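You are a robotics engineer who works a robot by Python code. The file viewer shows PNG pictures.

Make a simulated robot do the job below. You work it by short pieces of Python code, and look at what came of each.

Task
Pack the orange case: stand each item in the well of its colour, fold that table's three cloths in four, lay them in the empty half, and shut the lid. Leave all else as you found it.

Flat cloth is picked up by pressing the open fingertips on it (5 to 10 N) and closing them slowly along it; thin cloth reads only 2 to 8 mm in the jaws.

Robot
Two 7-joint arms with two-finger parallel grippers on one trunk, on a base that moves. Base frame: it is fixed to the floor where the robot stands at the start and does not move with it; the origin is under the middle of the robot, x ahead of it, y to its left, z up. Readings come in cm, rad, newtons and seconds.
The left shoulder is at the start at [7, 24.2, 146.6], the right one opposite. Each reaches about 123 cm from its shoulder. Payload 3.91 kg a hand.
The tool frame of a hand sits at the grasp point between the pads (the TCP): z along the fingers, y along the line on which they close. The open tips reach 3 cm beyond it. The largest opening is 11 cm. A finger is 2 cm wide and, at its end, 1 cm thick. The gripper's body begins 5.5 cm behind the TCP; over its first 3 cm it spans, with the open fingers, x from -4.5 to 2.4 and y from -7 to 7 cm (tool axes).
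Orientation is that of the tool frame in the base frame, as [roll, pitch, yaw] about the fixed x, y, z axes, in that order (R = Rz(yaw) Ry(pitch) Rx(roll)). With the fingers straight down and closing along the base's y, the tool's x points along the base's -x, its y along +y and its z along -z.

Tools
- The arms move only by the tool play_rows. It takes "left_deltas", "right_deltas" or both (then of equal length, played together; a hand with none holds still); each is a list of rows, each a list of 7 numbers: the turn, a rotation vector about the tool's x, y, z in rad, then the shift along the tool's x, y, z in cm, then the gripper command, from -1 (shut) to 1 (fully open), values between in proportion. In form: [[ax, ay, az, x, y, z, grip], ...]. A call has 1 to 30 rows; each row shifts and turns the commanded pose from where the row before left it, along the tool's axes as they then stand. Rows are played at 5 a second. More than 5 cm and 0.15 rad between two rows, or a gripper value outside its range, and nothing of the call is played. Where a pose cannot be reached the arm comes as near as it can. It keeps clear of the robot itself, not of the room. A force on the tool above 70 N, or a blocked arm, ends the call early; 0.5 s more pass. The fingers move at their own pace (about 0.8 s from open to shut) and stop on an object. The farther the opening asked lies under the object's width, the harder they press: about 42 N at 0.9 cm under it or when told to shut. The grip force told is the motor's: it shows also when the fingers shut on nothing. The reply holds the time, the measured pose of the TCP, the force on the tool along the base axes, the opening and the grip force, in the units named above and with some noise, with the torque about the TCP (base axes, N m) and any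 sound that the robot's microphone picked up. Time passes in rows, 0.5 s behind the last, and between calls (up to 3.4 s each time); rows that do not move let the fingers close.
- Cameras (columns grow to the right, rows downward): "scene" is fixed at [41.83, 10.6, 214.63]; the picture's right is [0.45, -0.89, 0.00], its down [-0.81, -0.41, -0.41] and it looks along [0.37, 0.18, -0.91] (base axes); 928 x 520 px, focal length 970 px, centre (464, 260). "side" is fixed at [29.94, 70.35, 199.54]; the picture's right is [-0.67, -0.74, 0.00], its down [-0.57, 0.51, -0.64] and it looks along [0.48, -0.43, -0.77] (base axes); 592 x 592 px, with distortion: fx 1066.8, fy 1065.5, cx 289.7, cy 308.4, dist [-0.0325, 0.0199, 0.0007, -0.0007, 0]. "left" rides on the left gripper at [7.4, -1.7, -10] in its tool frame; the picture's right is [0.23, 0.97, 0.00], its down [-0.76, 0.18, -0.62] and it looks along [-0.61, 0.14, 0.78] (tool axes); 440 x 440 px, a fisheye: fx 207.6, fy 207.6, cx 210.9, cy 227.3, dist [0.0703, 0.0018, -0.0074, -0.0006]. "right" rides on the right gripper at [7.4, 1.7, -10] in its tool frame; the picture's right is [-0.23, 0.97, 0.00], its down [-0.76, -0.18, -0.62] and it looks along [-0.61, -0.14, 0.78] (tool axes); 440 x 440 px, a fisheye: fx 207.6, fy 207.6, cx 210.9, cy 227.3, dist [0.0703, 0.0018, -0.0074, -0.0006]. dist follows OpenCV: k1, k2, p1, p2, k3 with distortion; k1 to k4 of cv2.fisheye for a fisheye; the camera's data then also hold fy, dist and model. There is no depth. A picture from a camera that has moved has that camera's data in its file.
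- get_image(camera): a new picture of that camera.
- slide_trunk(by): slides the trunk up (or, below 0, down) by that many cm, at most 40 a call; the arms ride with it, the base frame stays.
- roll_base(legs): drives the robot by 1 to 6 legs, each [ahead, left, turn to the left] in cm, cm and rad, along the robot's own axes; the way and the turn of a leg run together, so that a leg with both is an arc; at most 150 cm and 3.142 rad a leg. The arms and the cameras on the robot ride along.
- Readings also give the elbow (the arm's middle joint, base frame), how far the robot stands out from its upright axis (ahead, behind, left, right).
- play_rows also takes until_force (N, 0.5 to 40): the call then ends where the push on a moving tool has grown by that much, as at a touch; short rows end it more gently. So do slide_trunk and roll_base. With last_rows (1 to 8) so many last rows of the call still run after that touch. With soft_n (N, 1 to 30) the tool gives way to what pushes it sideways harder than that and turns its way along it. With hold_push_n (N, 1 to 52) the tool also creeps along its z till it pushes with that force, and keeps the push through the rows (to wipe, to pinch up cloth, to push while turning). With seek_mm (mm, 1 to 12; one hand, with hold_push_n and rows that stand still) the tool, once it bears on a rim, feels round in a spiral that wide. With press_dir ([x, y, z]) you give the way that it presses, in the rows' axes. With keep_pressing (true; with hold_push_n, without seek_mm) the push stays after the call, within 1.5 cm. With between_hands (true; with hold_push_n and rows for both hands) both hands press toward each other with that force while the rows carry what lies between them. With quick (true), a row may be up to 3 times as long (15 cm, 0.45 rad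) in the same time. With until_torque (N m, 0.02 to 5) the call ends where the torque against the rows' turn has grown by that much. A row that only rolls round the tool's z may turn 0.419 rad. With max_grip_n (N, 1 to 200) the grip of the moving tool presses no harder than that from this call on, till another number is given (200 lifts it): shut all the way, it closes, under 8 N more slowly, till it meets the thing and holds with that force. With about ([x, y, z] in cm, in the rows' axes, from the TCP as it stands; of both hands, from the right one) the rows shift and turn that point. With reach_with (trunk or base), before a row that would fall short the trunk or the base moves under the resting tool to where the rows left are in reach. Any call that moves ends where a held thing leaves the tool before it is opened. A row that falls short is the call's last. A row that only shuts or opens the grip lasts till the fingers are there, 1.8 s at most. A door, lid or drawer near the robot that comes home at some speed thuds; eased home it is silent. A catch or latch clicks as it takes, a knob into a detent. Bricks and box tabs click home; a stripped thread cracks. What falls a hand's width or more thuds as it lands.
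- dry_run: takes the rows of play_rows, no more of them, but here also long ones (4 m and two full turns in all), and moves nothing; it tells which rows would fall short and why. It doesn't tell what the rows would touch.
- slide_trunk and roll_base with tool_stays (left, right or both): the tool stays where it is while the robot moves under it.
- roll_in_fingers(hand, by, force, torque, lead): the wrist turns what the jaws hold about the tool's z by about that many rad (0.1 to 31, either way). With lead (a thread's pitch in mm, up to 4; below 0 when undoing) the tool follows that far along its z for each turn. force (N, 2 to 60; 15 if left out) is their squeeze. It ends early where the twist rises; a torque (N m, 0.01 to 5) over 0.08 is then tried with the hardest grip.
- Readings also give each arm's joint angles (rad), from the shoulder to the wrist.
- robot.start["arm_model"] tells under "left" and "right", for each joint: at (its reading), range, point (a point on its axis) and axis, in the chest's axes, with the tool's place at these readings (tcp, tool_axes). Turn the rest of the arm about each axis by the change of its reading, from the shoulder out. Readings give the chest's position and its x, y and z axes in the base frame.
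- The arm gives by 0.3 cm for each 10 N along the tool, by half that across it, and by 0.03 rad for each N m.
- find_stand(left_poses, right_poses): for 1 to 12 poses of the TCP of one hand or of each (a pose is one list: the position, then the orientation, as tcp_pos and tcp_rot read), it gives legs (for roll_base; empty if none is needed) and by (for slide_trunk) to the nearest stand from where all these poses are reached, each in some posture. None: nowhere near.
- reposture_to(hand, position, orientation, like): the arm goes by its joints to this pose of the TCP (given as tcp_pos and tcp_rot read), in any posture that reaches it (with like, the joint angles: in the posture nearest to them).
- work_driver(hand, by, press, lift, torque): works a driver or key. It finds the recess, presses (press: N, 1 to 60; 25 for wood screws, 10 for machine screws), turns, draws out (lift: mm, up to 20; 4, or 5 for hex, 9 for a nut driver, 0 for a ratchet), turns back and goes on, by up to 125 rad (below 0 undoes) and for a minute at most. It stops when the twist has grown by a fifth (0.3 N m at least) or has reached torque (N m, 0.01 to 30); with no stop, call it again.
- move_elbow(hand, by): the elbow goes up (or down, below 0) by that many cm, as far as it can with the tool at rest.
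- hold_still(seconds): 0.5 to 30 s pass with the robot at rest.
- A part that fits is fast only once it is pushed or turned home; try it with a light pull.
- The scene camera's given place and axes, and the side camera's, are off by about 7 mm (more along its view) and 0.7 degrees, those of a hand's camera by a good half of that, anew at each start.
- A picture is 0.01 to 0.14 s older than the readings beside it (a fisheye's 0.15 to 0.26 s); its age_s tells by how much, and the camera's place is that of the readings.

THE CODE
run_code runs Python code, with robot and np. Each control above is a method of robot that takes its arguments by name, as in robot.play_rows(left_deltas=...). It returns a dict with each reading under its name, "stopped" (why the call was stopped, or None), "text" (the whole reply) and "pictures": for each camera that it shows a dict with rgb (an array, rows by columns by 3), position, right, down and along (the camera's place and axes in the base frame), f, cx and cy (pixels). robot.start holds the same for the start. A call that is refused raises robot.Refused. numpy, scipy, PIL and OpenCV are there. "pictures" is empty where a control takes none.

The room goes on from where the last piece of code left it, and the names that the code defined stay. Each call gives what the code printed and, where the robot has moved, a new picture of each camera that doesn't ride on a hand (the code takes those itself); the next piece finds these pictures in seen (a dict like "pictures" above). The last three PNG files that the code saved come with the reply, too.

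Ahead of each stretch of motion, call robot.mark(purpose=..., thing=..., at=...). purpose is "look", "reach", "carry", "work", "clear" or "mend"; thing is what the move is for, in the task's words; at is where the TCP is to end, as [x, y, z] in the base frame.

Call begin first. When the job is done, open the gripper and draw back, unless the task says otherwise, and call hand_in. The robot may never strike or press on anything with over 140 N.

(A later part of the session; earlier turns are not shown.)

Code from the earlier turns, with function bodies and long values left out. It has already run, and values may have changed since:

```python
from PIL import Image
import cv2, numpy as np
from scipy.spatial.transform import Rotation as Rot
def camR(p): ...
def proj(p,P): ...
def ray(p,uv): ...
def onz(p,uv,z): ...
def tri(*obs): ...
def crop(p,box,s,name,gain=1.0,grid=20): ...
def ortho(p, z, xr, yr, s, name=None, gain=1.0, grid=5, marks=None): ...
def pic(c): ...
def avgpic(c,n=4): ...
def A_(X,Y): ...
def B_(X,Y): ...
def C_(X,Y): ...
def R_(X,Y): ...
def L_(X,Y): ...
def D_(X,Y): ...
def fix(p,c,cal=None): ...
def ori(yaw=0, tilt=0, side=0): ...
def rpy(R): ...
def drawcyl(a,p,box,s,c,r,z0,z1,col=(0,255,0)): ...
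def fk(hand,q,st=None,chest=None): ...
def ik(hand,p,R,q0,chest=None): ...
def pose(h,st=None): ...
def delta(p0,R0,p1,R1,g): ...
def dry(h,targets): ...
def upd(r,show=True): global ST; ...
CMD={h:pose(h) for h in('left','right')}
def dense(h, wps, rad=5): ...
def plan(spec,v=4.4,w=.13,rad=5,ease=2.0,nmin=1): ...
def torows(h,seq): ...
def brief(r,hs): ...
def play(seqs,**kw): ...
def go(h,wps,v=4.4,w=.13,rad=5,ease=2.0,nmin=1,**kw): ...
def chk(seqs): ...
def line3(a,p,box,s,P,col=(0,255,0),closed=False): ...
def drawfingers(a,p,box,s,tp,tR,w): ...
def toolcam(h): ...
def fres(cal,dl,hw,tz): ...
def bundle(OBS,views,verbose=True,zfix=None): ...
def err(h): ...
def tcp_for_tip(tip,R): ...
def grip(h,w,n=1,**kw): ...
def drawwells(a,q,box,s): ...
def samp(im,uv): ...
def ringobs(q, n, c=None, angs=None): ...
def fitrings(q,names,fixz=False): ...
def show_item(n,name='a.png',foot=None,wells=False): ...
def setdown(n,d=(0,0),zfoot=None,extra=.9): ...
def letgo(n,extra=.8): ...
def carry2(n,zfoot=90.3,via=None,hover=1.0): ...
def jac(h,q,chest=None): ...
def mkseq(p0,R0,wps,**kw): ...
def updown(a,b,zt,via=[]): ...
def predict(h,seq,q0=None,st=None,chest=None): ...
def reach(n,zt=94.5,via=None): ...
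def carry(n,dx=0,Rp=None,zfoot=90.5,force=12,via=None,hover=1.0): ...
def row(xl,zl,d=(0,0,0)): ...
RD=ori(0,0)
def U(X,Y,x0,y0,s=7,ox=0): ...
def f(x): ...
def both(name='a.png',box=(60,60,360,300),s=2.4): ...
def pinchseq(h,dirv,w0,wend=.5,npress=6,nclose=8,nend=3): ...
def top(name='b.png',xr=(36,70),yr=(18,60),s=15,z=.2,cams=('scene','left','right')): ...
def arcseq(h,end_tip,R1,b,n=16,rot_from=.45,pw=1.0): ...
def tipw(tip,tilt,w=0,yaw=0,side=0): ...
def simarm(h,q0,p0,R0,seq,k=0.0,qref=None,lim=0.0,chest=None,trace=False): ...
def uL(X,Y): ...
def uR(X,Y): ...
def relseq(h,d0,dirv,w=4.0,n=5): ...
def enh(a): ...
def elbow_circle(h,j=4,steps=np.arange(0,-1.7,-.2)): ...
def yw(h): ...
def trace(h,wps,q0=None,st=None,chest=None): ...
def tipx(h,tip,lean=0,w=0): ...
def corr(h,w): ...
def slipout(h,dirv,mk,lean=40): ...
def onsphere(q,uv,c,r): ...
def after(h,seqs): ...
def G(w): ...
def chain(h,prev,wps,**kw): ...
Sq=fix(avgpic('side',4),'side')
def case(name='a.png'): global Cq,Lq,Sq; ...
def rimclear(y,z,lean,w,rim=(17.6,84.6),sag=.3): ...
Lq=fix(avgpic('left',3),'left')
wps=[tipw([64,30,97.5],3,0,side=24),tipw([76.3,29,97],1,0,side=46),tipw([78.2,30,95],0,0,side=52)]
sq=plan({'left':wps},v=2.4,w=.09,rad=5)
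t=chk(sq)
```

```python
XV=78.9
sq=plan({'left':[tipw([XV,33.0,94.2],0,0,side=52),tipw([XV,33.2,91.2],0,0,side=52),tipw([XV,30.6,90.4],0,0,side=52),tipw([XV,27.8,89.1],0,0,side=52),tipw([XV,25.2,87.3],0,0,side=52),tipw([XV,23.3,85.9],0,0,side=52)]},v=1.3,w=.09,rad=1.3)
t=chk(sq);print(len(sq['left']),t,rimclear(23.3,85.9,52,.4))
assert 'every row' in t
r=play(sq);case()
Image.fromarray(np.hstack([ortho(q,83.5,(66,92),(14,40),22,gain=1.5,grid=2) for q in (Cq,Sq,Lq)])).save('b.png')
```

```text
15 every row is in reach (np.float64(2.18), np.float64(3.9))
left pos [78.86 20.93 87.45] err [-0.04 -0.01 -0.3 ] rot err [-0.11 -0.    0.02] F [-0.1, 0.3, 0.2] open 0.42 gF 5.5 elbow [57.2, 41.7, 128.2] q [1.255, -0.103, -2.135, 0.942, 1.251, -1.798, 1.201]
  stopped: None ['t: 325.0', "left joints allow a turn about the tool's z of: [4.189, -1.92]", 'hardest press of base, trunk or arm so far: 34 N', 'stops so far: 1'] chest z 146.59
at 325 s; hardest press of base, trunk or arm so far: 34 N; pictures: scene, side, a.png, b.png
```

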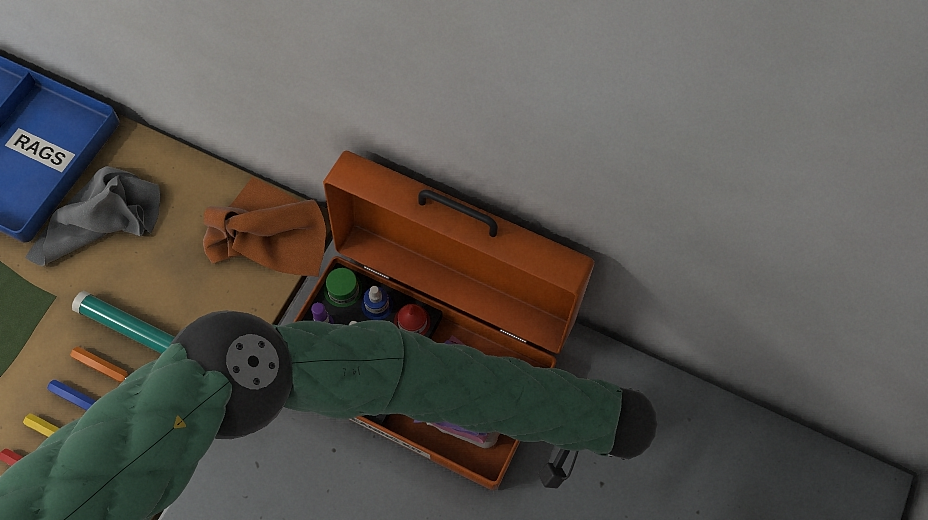

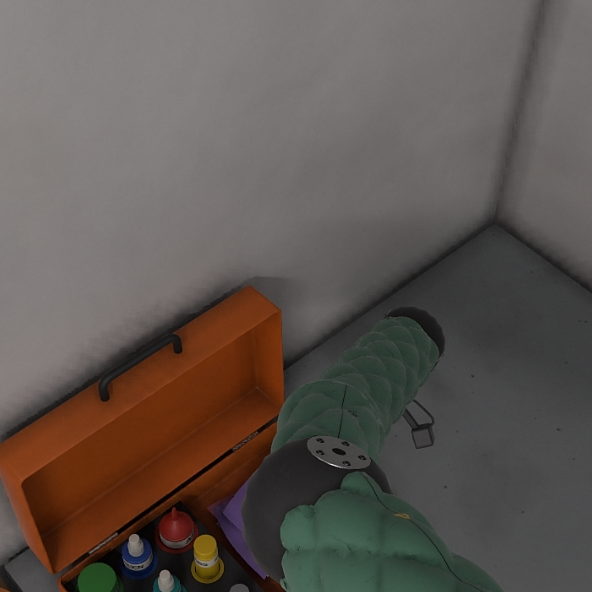

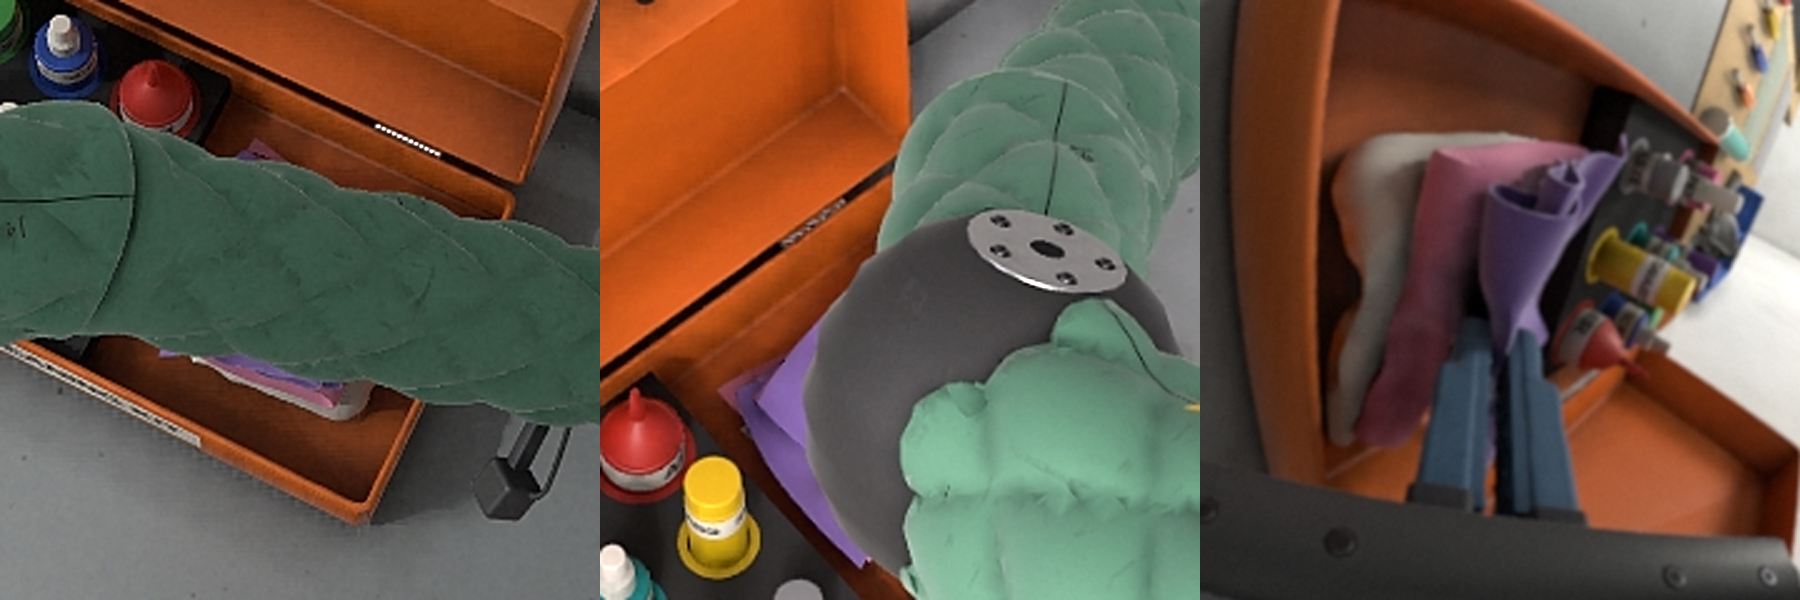

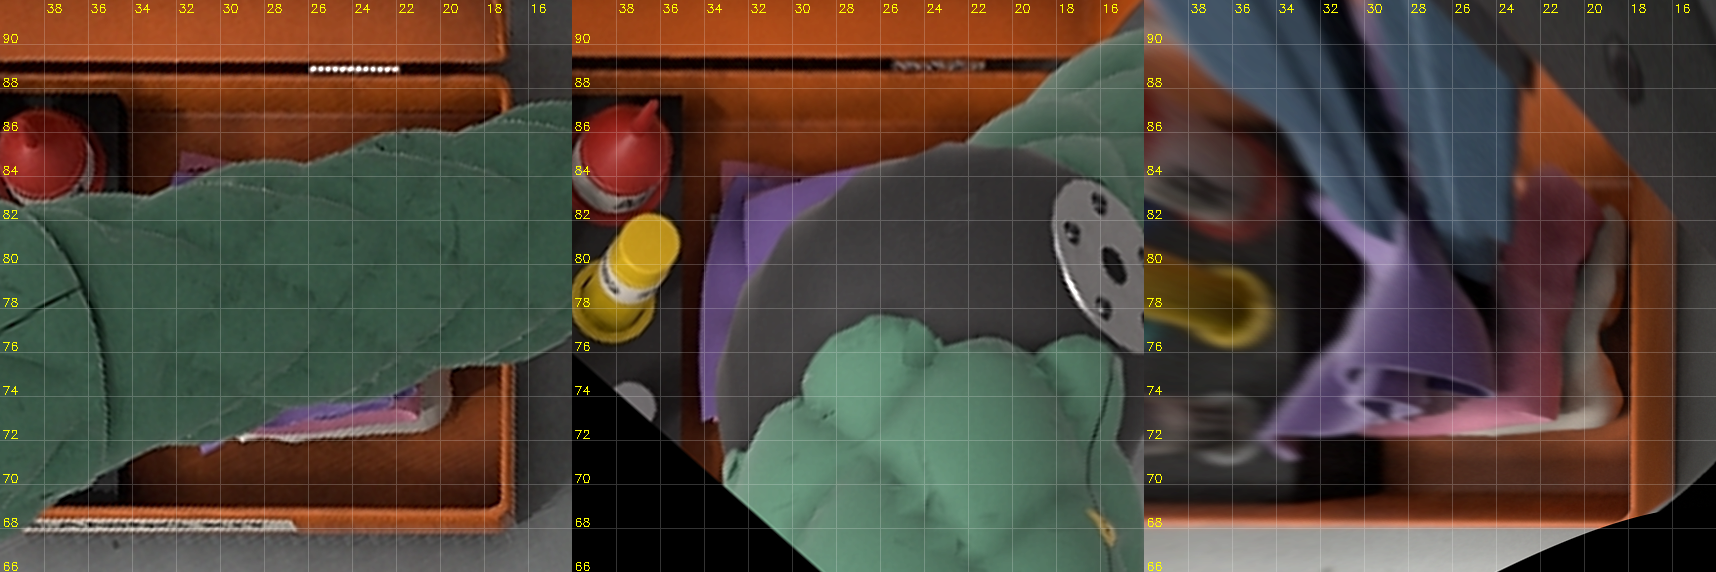

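```python
SO3=[(23.4,86.1,52,1.6),(23.5,86.3,51,2.8),(23.5,86.3,51,2.8),(22.4,86.8,51,3.0),(20.8,87.5,50,3.2),(19.2,88.6,48,3.2),(18.1,90.4,45,3.2),(18,93,42,3.2)]
print([rimclear(*s)[0] for s in SO3])
assert min(rimclear(*s)[0] for s in SO3)>.2
sq={'left':[tipw([XV,y,z],0,w,side=l) for y,z,l,w in SO3]}
t=chk(sq);print(t)
robot.mark(purpose='clear',thing='purple cloth',at=[XV,16,95.2])
r=play(sq);case()
Image.fromarray(np.hstack([ortho(q,83.5,(66,92),(14,40),22,gain=1.5,grid=2) for q in (Cq,Lq)])).save('b.png')
Image.fromarray(crop(Lq,(0,0,440,440),2,None,1.4,0)).save('c.png')
```

```text
[np.float64(1.81), np.float64(1.5), np.float64(1.5), np.float64(1.17), np.float64(1.35), 1.71, 3.86, 6.5]
every row is in reach
left pos [78.77 16.02 94.98] err [-0.13  0.03 -0.25] rot err [-0.2   0.   -0.32] F [0.0, 0.1, 0.2] open 3.22 gF 0.0 elbow [59.0, 43.6, 133.0] q [1.342, -0.065, -2.018, 1.089, 1.307, -1.772, 1.243]
  stopped: None ['t: 327.1', "left joints allow a turn about the tool's z of: [4.189, -1.92]", 'hardest press of base, trunk or arm so far: 34 N', 'stops so far: 1'] chest z 146.68
at 327 s; hardest press of base, trunk or arm so far: 34 N; pictures: scene, side, a.png, b.png, c.png
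```

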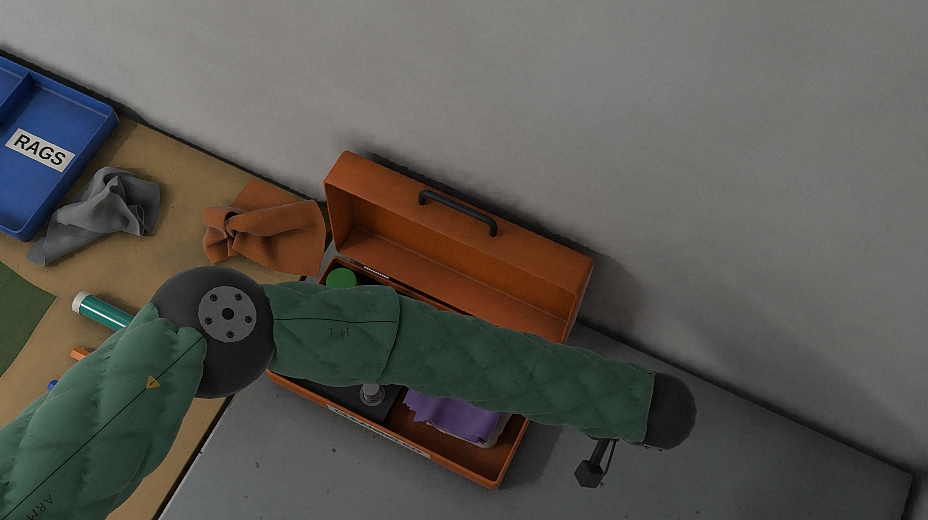

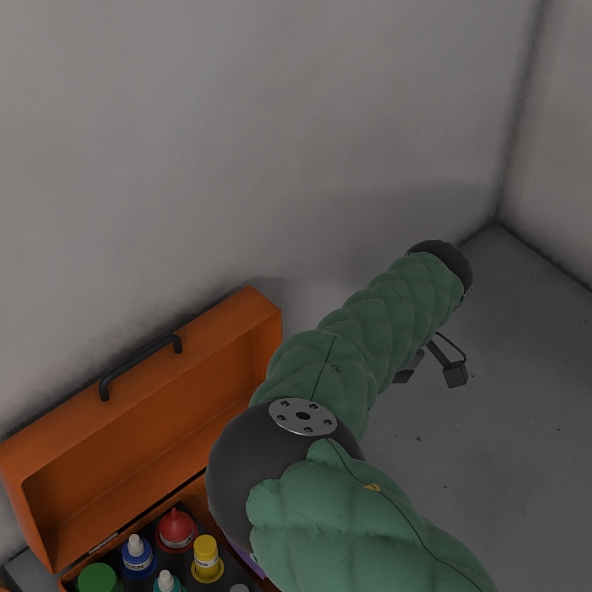

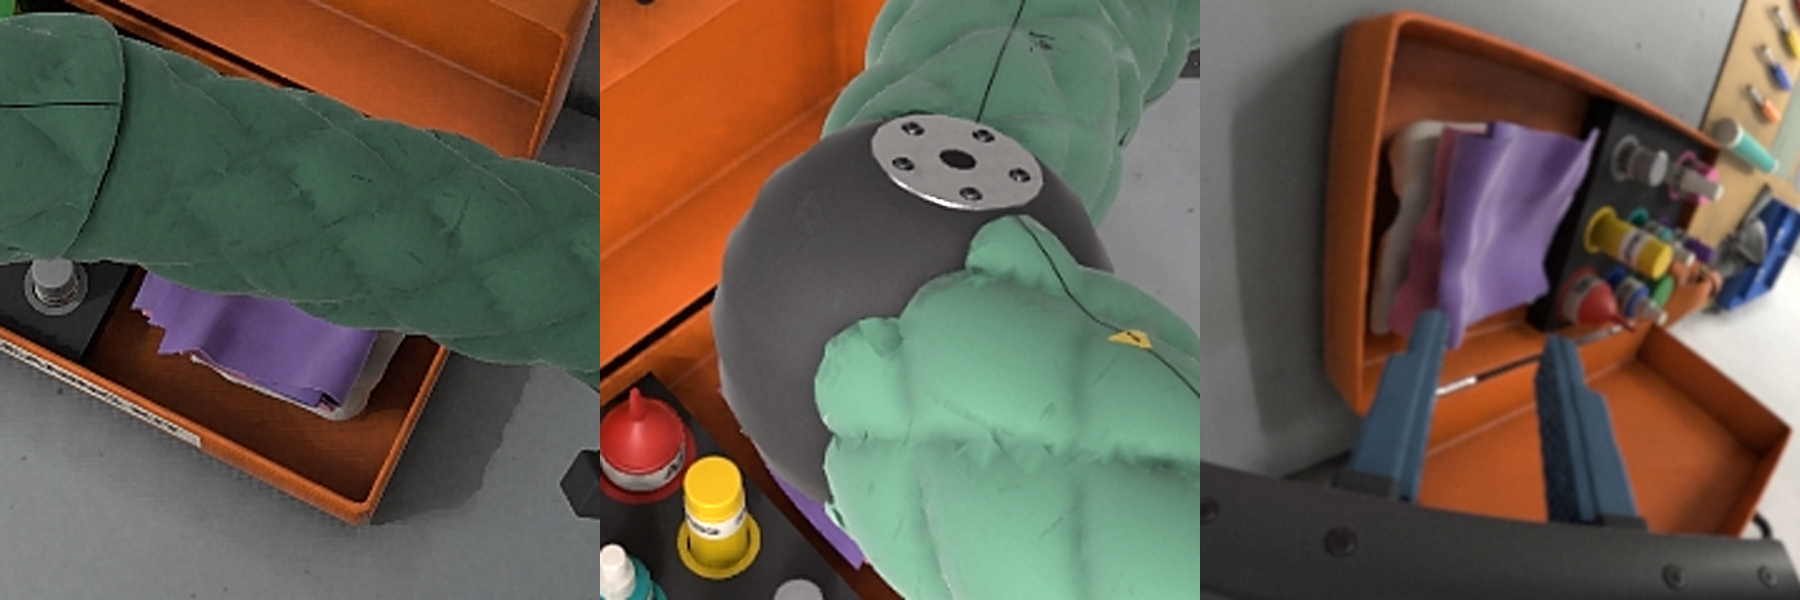

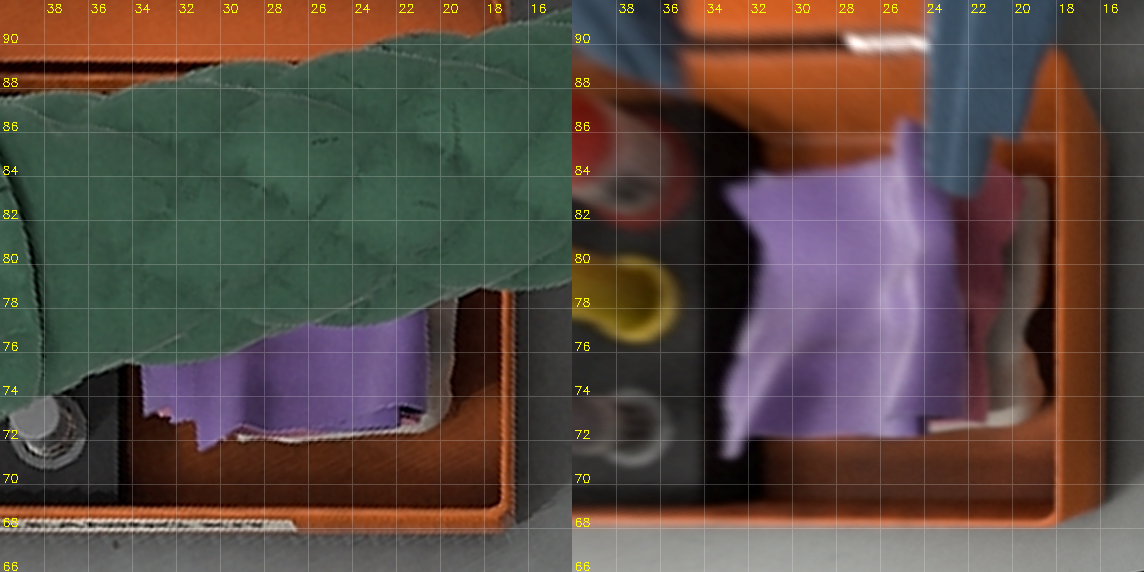

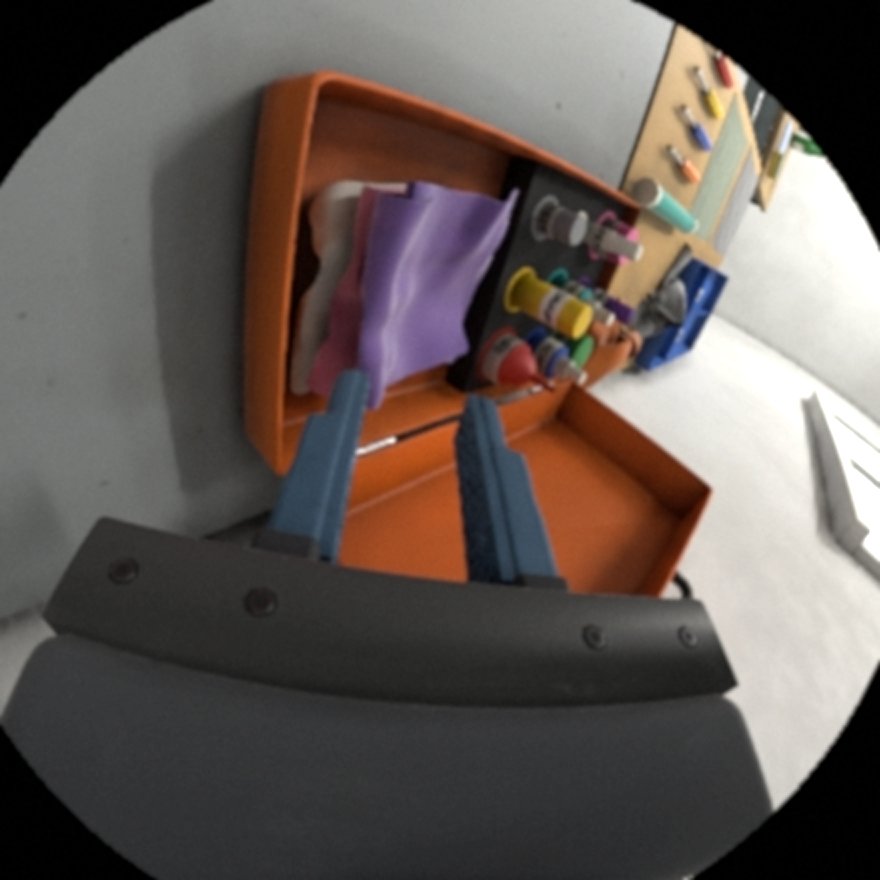

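```python
Cq=fix(avgpic('scene',6),'scene');Sq=fix(avgpic('side',6),'side')
def onx(q,uv,x):
    d=ray(q,uv);return q['position']+d*(x-q['position'][0])/d[0]
for uv in [(405,198),(415,272),(438,290)]: print(uv,ray(Lq,uv).round(2),onx(Lq,uv,96.5).round(0))
print('scene top at wall',[onx(Cq,uv,96.5).round(0) for uv in [(300,0),(500,0),(700,0),(900,0)]])
print('side top at wall',[onx(Sq,uv,96.5).round(0) for uv in [(0,0),(200,0),(400,0)]])
a=crop(Cq,(405,170,515,250),8,None,1.6,10);b=crop(Sq,(85,325,195,405),8,None,2.0,10)
Image.fromarray(np.hstack([a,b])).save('a.png')
```

```text
(405, 198) [0.12 0.98 0.13] [ 96. 219. 129.]
(415, 272) [0.31 0.89 0.33] [ 96.  82. 128.]
(438, 290) [0.29 0.85 0.44] [ 96.  84. 140.]
scene top at wall [array([ 96.,  56., 131.]), array([ 96.,  32., 143.]), array([ 96.,  15., 152.]), array([ 96.,   2., 159.])]
side top at wall [array([ 96.,  40., 153.]), array([ 96.,  21., 144.]), array([ 96.,  -6., 133.])]
at 327 s; hardest press of base, trunk or arm so far: 34 N; pictures: a.png
```

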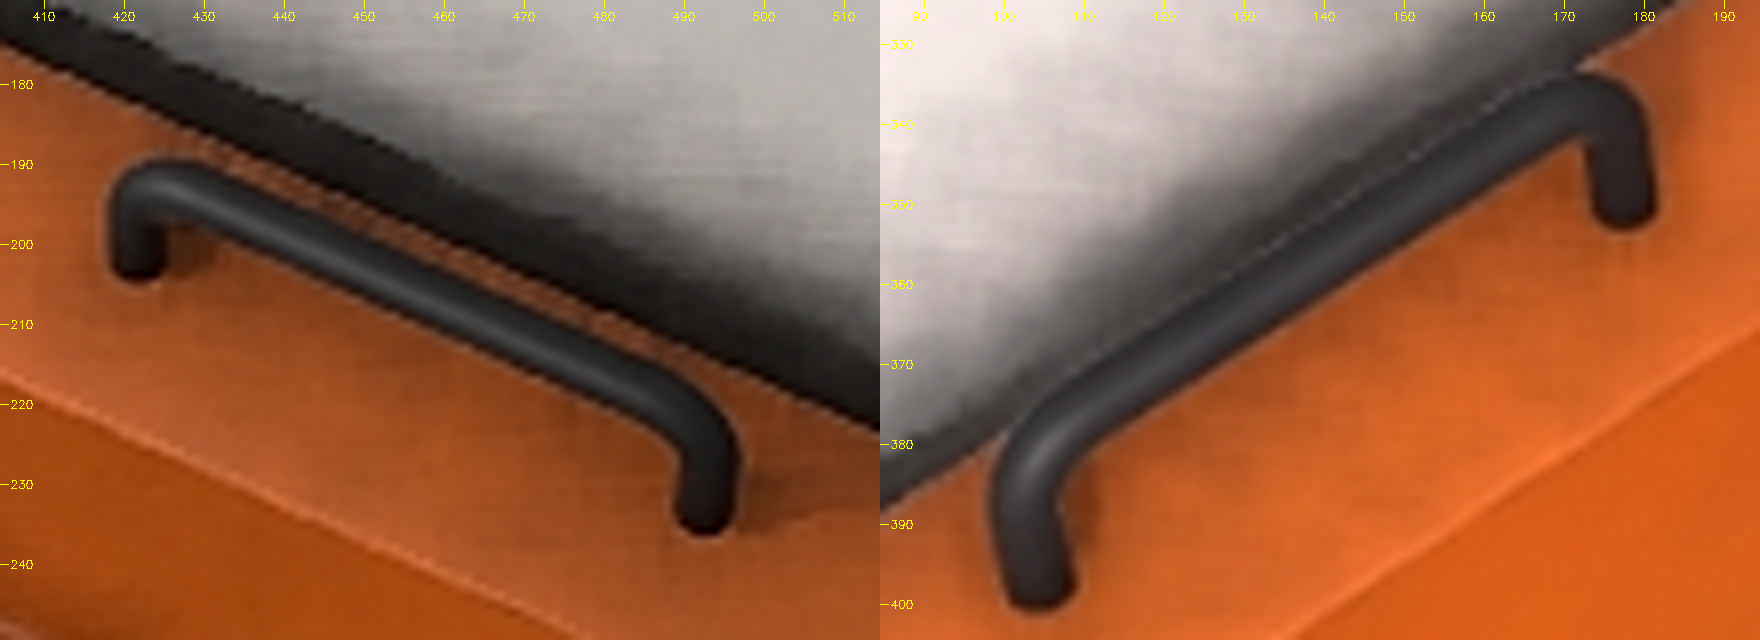

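```python
f1=tri((Cq,(421.6,201.3)),(Sq,(104.4,397)));f2=tri((Cq,(492.5,232.8)),(Sq,(177.5,349.5)));print(f1,f2)
F1,F2=f1[0],f2[0]
from scipy.optimize import least_squares
def ldist(q,P,a,b):
    uv=np.array(proj(q,P)).reshape(-1)[:2];a=np.array(a);b=np.array(b);d=(b-a)/np.linalg.norm(b-a);e=uv-a;return d[0]*e[1]-d[1]*e[0]
Fm=(F1+F2)/2;nrm=np.array([np.sin(np.radians(4)),0,np.cos(np.radians(4))])
for hgt in (2,2.5,3,3.5):
    P=Fm+hgt*nrm;print(hgt,P.round(2),round(ldist(Cq,P,(432,195.5),(484,219)),2),round(ldist(Sq,P,(112,375.5),(166,339.5)),2))
print(np.array(proj(Cq,Fm)),np.array(proj(Sq,Fm)))
print('lid rim corners',tri((Cq,(323.5,182.5)),(Sq,(21,482))),tri((Cq,(583,293)),(Sq,(282,309))))
```

```text
(array([ 92.62,  39.71, 104.52]), [0.02, 0.02]) (array([ 92.62,  29.7 , 104.48]), [0.02, 0.02])
2 [ 92.76  34.71 106.5 ] 1.42 3.3
2.5 [ 92.79  34.71 106.99] -0.56 0.48
3 [ 92.83  34.71 107.49] -2.54 -2.35
3.5 [ 92.86  34.71 107.99] -4.55 -5.19
[[456.82 216.78]] [[141.76 372.94]]
lid rim corners (array([ 89.52,  52.29, 104.44]), [0.05, 0.05]) (array([ 90.34,  16.26, 103.37]), [0.23, 0.23])
at 327 s; hardest press of base, trunk or arm so far: 34 N; pictures: none, as the robot has not moved
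```

```python
BAR=np.array([92.75,34.7,107.0]);HG=np.array([88.5,34.7,84.55]);DB=.8
def barpose(B,lean,w,back=0):
    a=np.radians(lean);d=np.array([np.sin(a),0,-np.cos(a)]);return tipx('left',B+d*(DB-back),lean,w)
def arcpt(deg,B=None,H=None):
    B=BAR if B is None else B;H=HG if H is None else H
    return H+Rot.from_euler('y',-np.radians(deg)).apply(B-H)
print(arcpt(93))
wps=[tipw([78.5,22,101],0,3,yaw=-25,side=40),tipw([81,31.5,111],0,2.6,yaw=-70,side=37),barpose(BAR,35,2.4,5)]
sq=plan({'left':wps},v=3.2,w=.12,rad=5)
t=chk(sq);print(len(sq['left']),t);print(predict('left',sq['left']))
s=sq['left']+[barpose(BAR,35,2.4,2.5),barpose(BAR,35,2.4)];print(predict('left',s))
for lim in (30,60,93):
    s2=s+[barpose(arcpt(d),35+10*d/93,0) for d in np.arange(5,lim+1,4.)];print(lim,predict('left',s2))
t2=chk({'left':s2});print(t2)
assert 'every row' in t and 'every row' in t2
robot.mark(purpose='reach',thing='lid',at=list(barpose(BAR,35,2.4)[0]))
r=play(sq);case('c.png');crop(Lq,(110,100,310,280),4.5,'a.png',1.4,20)
```

```text
[65.86 34.7  87.62]
16 every row is in reach
{'el_ymin': np.float64(43.4), 'el_zmin': np.float64(134.1), 'wr_ymin': np.float64(3.2), 'el': array([ 55.34,  71.51, 154.66]), 'wr': array([ 76.59,  34.28, 128.82]), 'q': array([ 1.77,  0.48, -2.2 ,  1.71,  0.94, -0.88,  0.01]), 'margin': np.float64(0.24)}
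{'el_ymin': np.float64(43.4), 'el_zmin': np.float64(134.1), 'wr_ymin': np.float64(3.2), 'el': array([ 56.51,  69.66, 151.69]), 'wr': array([ 79.46,  34.28, 124.72]), 'q': array([ 1.7 ,  0.44, -2.2 ,  1.6 ,  0.93, -0.83, -0.01]), 'margin': np.float64(0.24)}
30 {'el_ymin': np.float64(43.4), 'el_zmin': np.float64(134.1), 'wr_ymin': np.float64(3.2), 'el': array([ 54.63,  73.88, 151.24]), 'wr': array([ 67.12,  34.28, 123.28]), 'q': array([ 1.7 ,  0.52, -2.21,  1.9 ,  0.68, -0.99,  0.24]), 'margin': np.float64(0.24)}
60 {'el_ymin': np.float64(43.4), 'el_zmin': np.float64(134.1), 'wr_ymin': np.float64(3.2), 'el': array([ 54.27,  74.91, 145.79]), 'wr': array([ 56.92,  34.29, 116.65]), 'q': array([ 1.59,  0.54, -2.25,  2.04,  0.43, -1.15,  0.43]), 'margin': np.float64(0.24)}
93 {'el_ymin': np.float64(43.4), 'el_zmin': np.float64(134.1), 'wr_ymin': np.float64(3.2), 'el': array([ 53.93,  72.63, 134.87]), 'wr': array([ 49.76,  34.29, 102.95]), 'q': array([ 1.37,  0.49, -2.31,  1.98,  0.14, -1.24,  0.6 ]), 'margin': np.float64(0.24)}
every row is in reach
left pos [ 88.54  34.66 112.72] err [-0.08 -0.04 -0.18] rot err [-0.   -0.21 -0.1 ] F [-0.2, 0.1, 0.2] open 2.34 gF 0.0 elbow [55.9, 72.5, 154.1] q [1.761, 0.476, -2.187, 1.71, 0.941, -0.895, 0.016]
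  stopped: None ['t: 330.9', "left joints allow a turn about the tool's z of: [3.142, -4.363]", 'hardest press of base, trunk or arm so far: 34 N', 'stops so far: 1'] chest z 146.79
at 331 s; hardest press of base, trunk or arm so far: 34 N; pictures: scene, side, c.png, a.png
```

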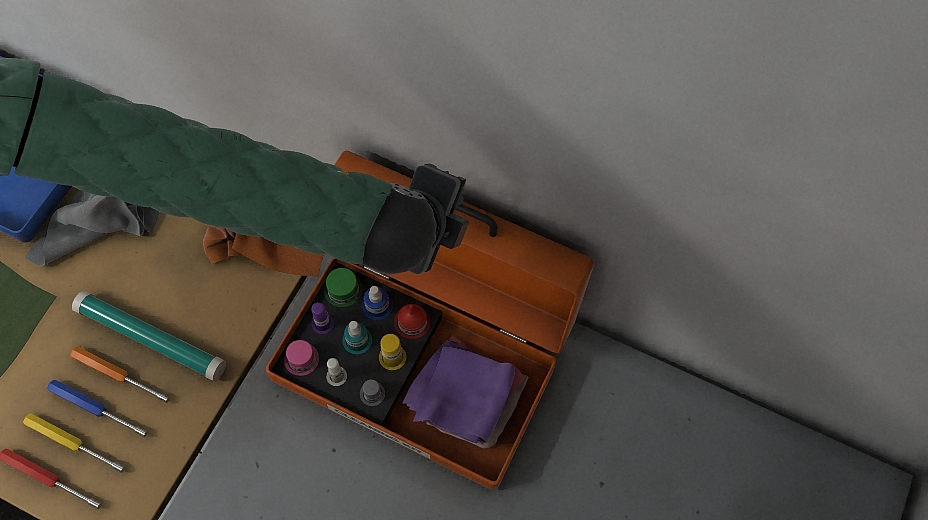

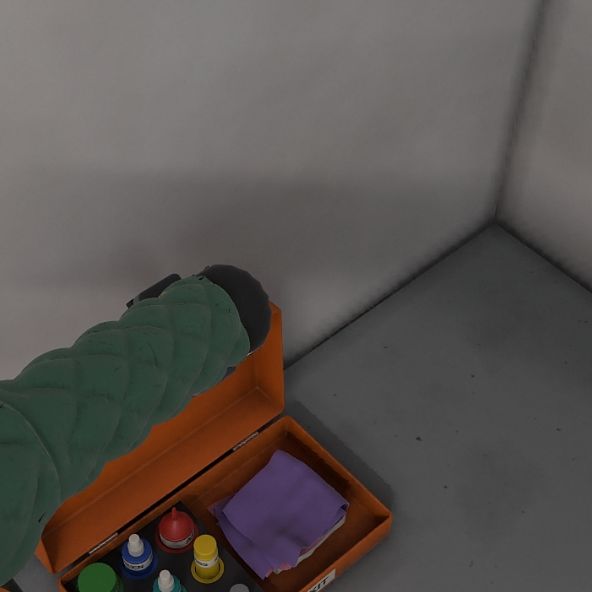

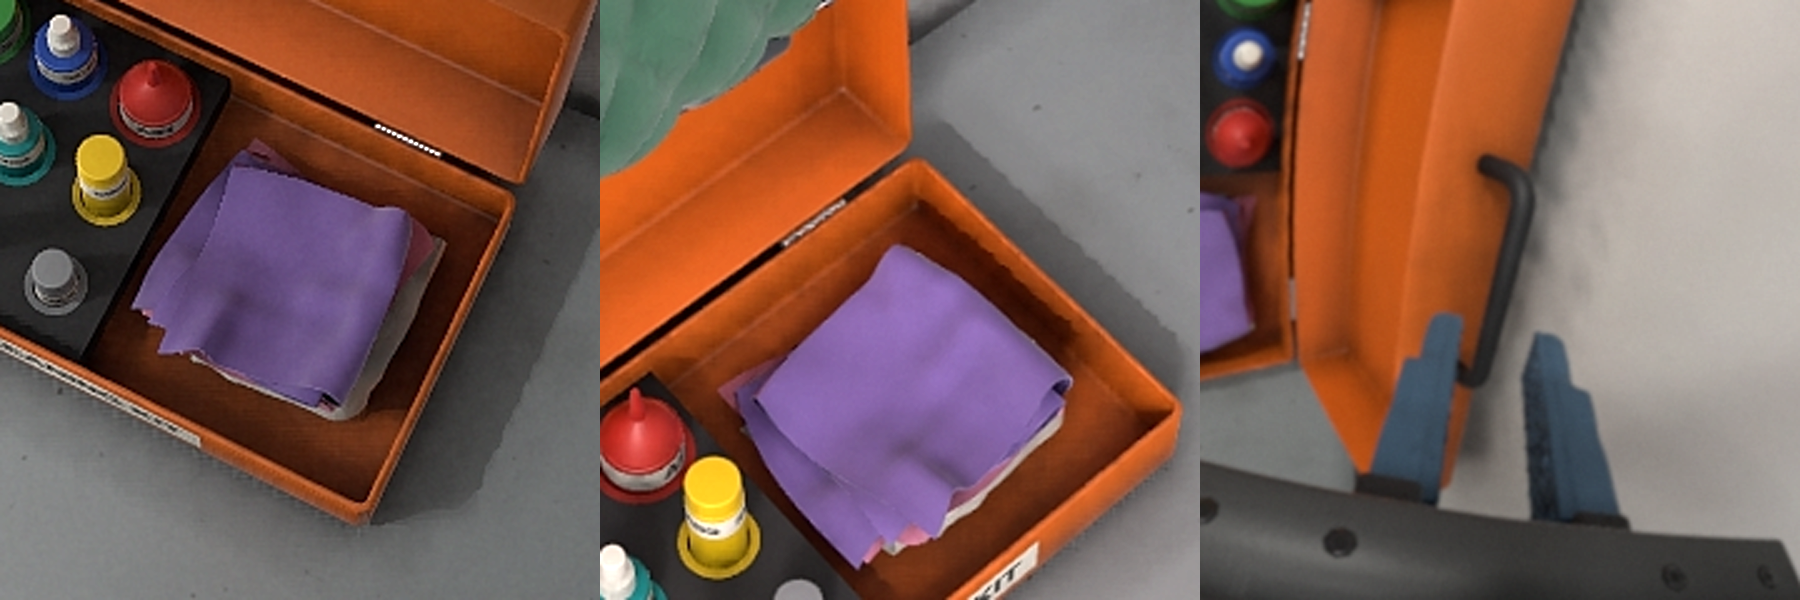

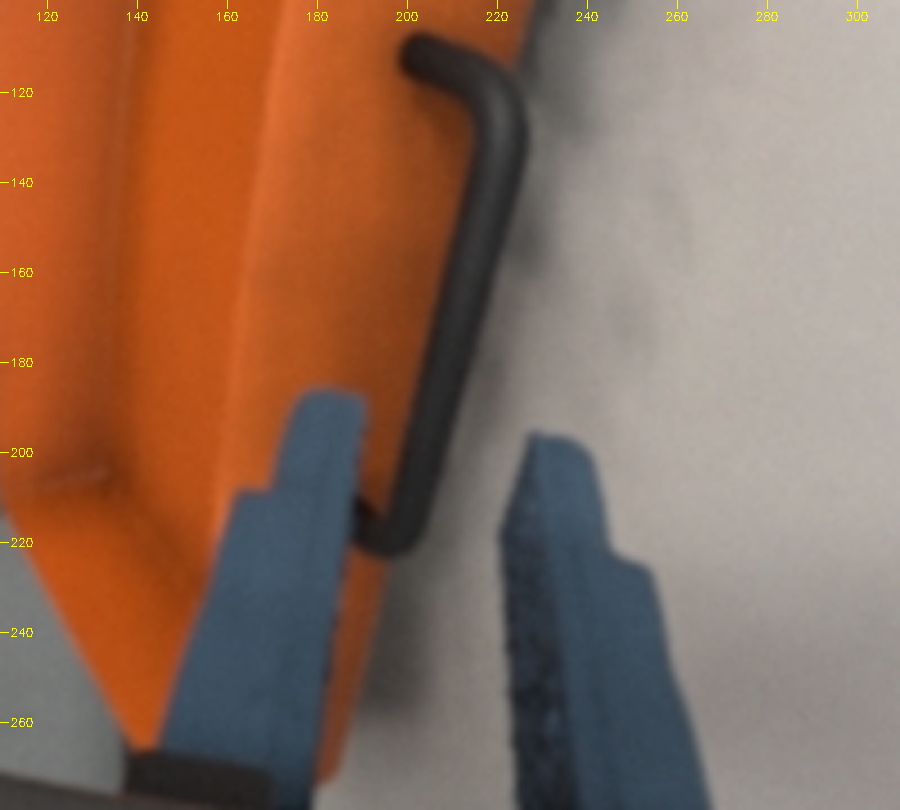

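```python
print('purple far spine',tri((Cq,(512,364)),(Sq,(279,450))),'near spine',tri((Cq,(485,437)),(Sq,(348,504.5))))
for P in (F1,F2,BAR+[0,3.5,0],BAR,BAR-[0,3.5,0]): print(P.round(2),np.array(proj(Lq,P)).round(1))
print(tri((Lq,(203,111.5)),(Sq,(104.4,397)),(Cq,(421.6,201.3))))
Image.fromarray(np.hstack([ortho(q,84.5,(66,92),(14,54),20,gain=1.6,grid=2) for q in (Cq,Sq)])).save('b.png')
```

```text
purple far spine (array([84.11, 21.93, 85.74]), [0.1, 0.1]) near spine (array([72.99, 20.8 , 85.73]), [0.3, 0.3])
[ 92.62  39.71 104.52] [[202.5 112.1]]
[ 92.62  29.7  104.48] [[182.6 209.1]]
[ 92.75  38.2  107.  ] [[216.8 138.8]]
[ 92.75  34.7  107.  ] [[207. 178.]]
[ 92.75  31.2  107.  ] [[198.9 210.9]]
(array([ 92.64,  39.73, 104.51]), [0.04, 0.02, 0.04])
at 331 s; hardest press of base, trunk or arm so far: 34 N; pictures: b.png
```

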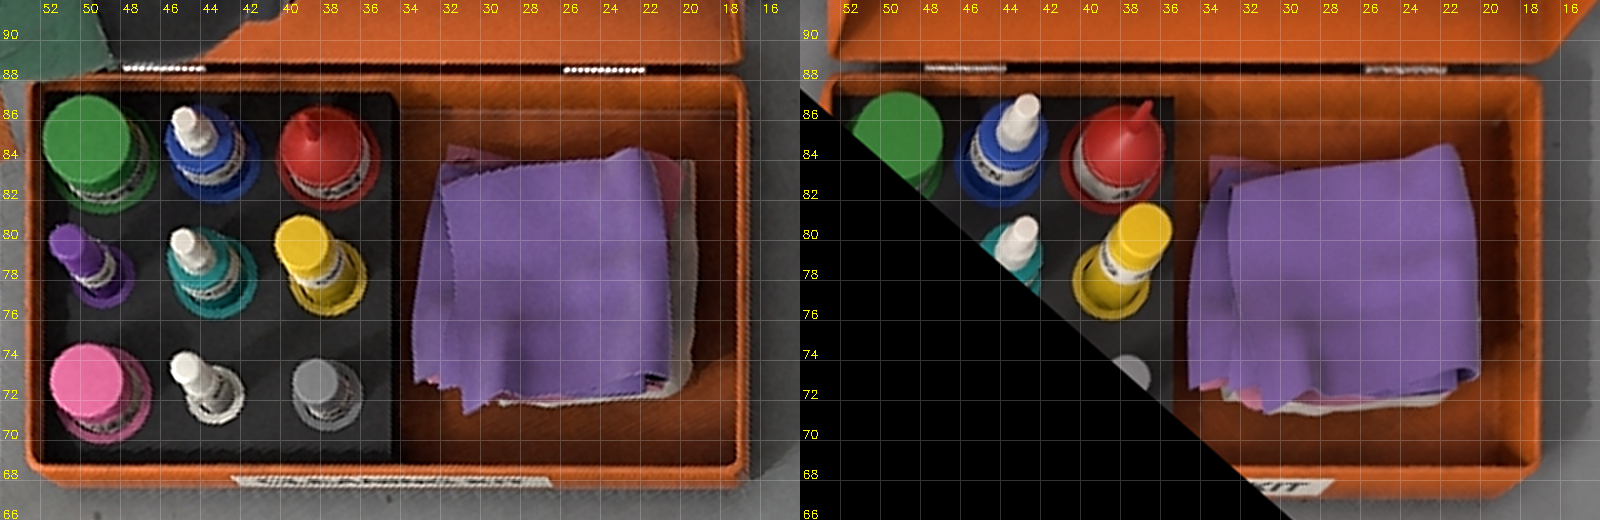

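```python
BAR=np.array([92.85,34.7,107.15]);SAG=np.array([.08,0,.2])
sq=plan({'left':[barpose(BAR+SAG,35,2.4,2.5),barpose(BAR+SAG,35,2.4)]},v=1.3,w=.1,rad=1)
r=play(sq)
print(r['left_wrist_force'])
assert np.linalg.norm(r['left_wrist_force'])<3
p,R=CMD['left']
r=play({'left':[(p,R,0)]*2},max_grip_n=20)
case('c.png');crop(Lq,(110,100,310,280),4.5,'a.png',1.4,20)
```

```text
left pos [ 91.56  34.65 108.89] err [-0.11 -0.05 -0.26] rot err [-0.  -0.1 -0.1] F [-0.1, 0.3, -0.1] open 2.34 gF 0.0 elbow [56.7, 71.6, 149.7] q [1.676, 0.461, -2.142, 1.606, 0.925, -0.878, -0.044]
  stopped: None ['t: 332.6', "left joints allow a turn about the tool's z of: [3.142, -4.363]", 'hardest press of base, trunk or arm so far: 34 N', 'stops so far: 1'] chest z 146.36
[-0.1, 0.3, -0.1]
left pos [ 91.53  34.67 108.82] err [-0.14 -0.03 -0.33] rot err [ 0.23  0.19 -0.22] F [-3.0, -0.1, 0.3] open 0.98 gF 20.4 elbow [56.7, 71.6, 149.7] q [1.676, 0.459, -2.142, 1.604, 0.935, -0.878, -0.054]
  stopped: None ['t: 334.1', "left joints allow a turn about the tool's z of: [3.142, -4.363]", 'hardest press of base, trunk or arm so far: 34 N', 'stops so far: 1'] chest z 146.37
at 334 s; hardest press of base, trunk or arm so far: 34 N; pictures: scene, side, c.png, a.png
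```

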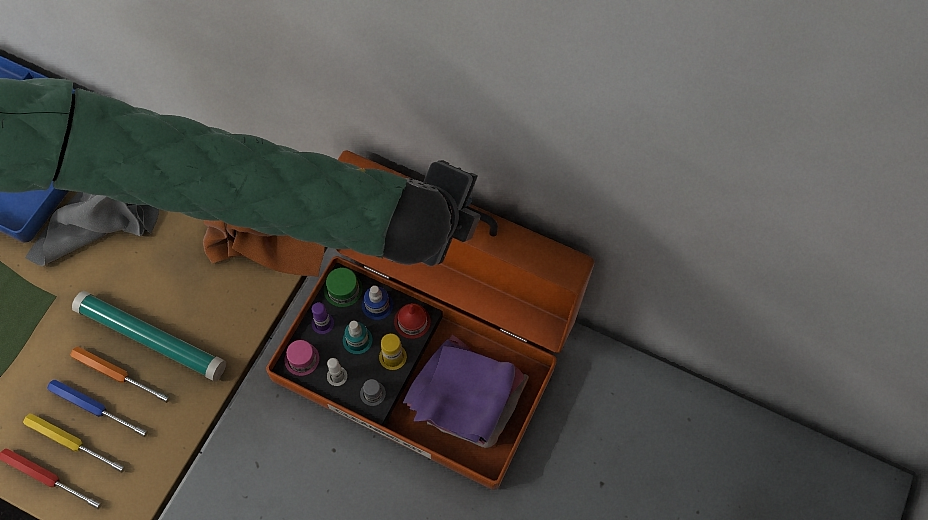

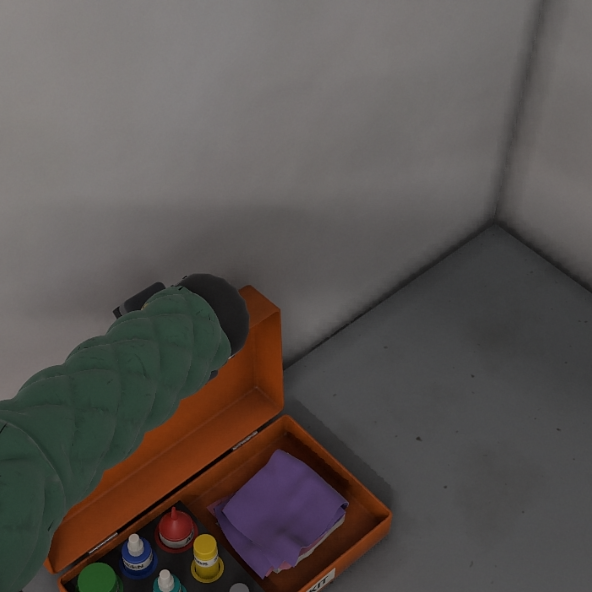

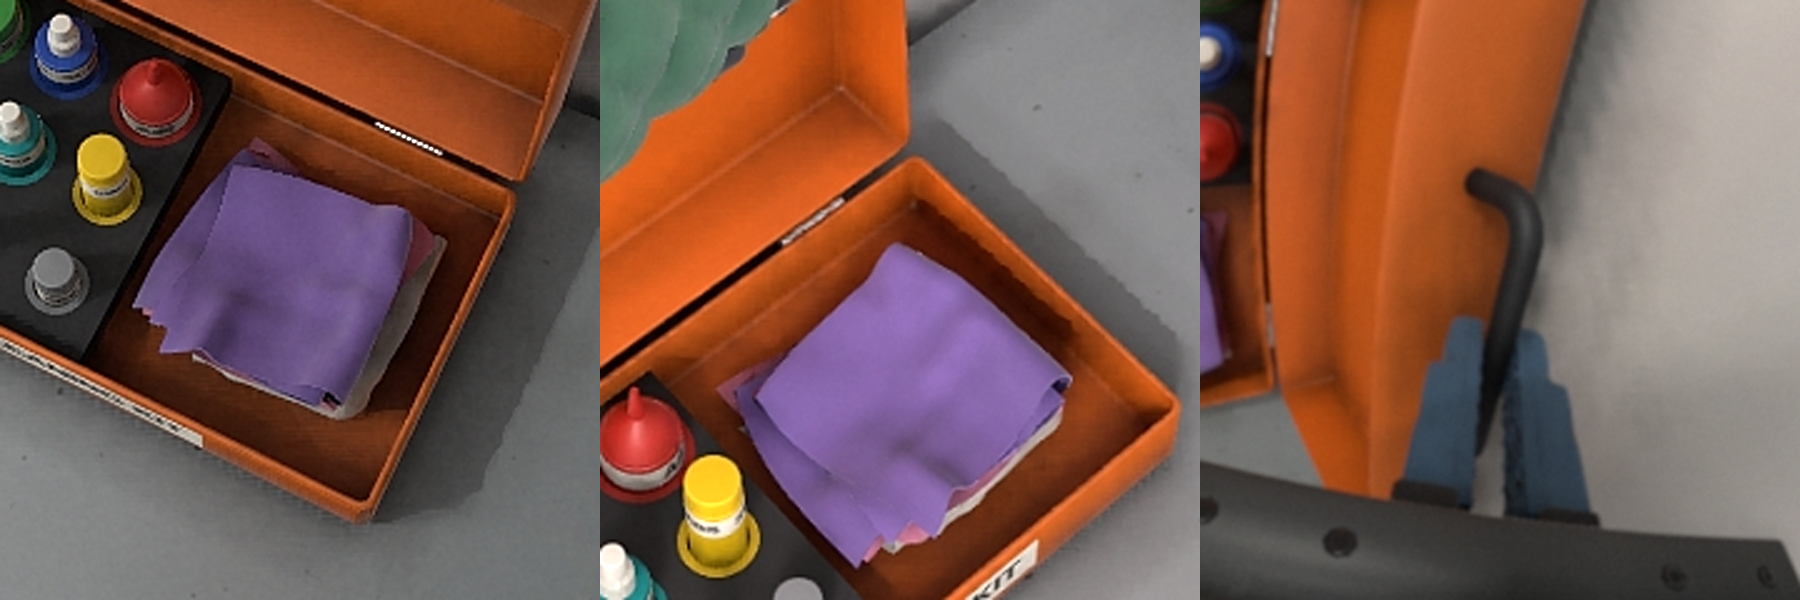

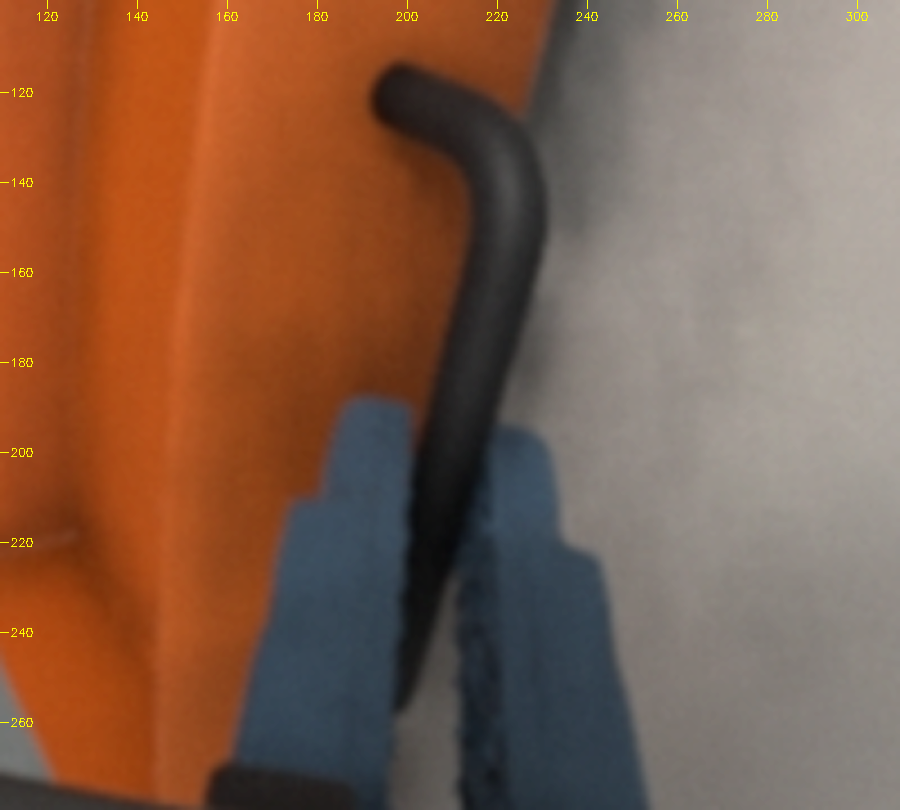

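```python
B0=BAR+[-.08,0,-.05];SAG=np.array([.12,0,.28])
def lidpose(d,dr=0):
    P=arcpt(d,B0);u=(P-HG)/np.linalg.norm(P-HG)
    return barpose(P+u*dr+SAG,35+9*d/93,0)
robot.mark(purpose='work',thing='lid',at=list(lidpose(93)[0]))
ds=[1.5,4.5,8.5,13,17.5,22,26.5,31,35.5,39.5,43,45]
sq={'left':[lidpose(d) for d in ds]};t=chk(sq);print(t)
assert 'every row' in t
r=play(sq);case('c.png');crop(Lq,(110,100,310,280),4.5,'a.png',1.4,20);print(r['left_wrist_torque'] if 'left_wrist_torque' in r else [k for k in r if 'left' in k])
```

```text
every row is in reach
left pos [ 74.16  34.64 105.38] err [-0.14 -0.06 -0.12] rot err [ 0.   -0.27  0.01] F [-1.6, -1.1, 3.0] open 0.98 gF 20.8 elbow [54.3, 76.7, 146.6] q [1.613, 0.565, -2.171, 2.0, 0.55, -1.115, 0.309]
  stopped: None ['t: 336.9', "left joints allow a turn about the tool's z of: [3.665, -4.363]", 'hardest press of base, trunk or arm so far: 34 N', 'stops so far: 1'] chest z 146.63
[-0.06, -0.02, 0.04]
at 337 s; hardest press of base, trunk or arm so far: 34 N; pictures: scene, side, c.png, a.png
```

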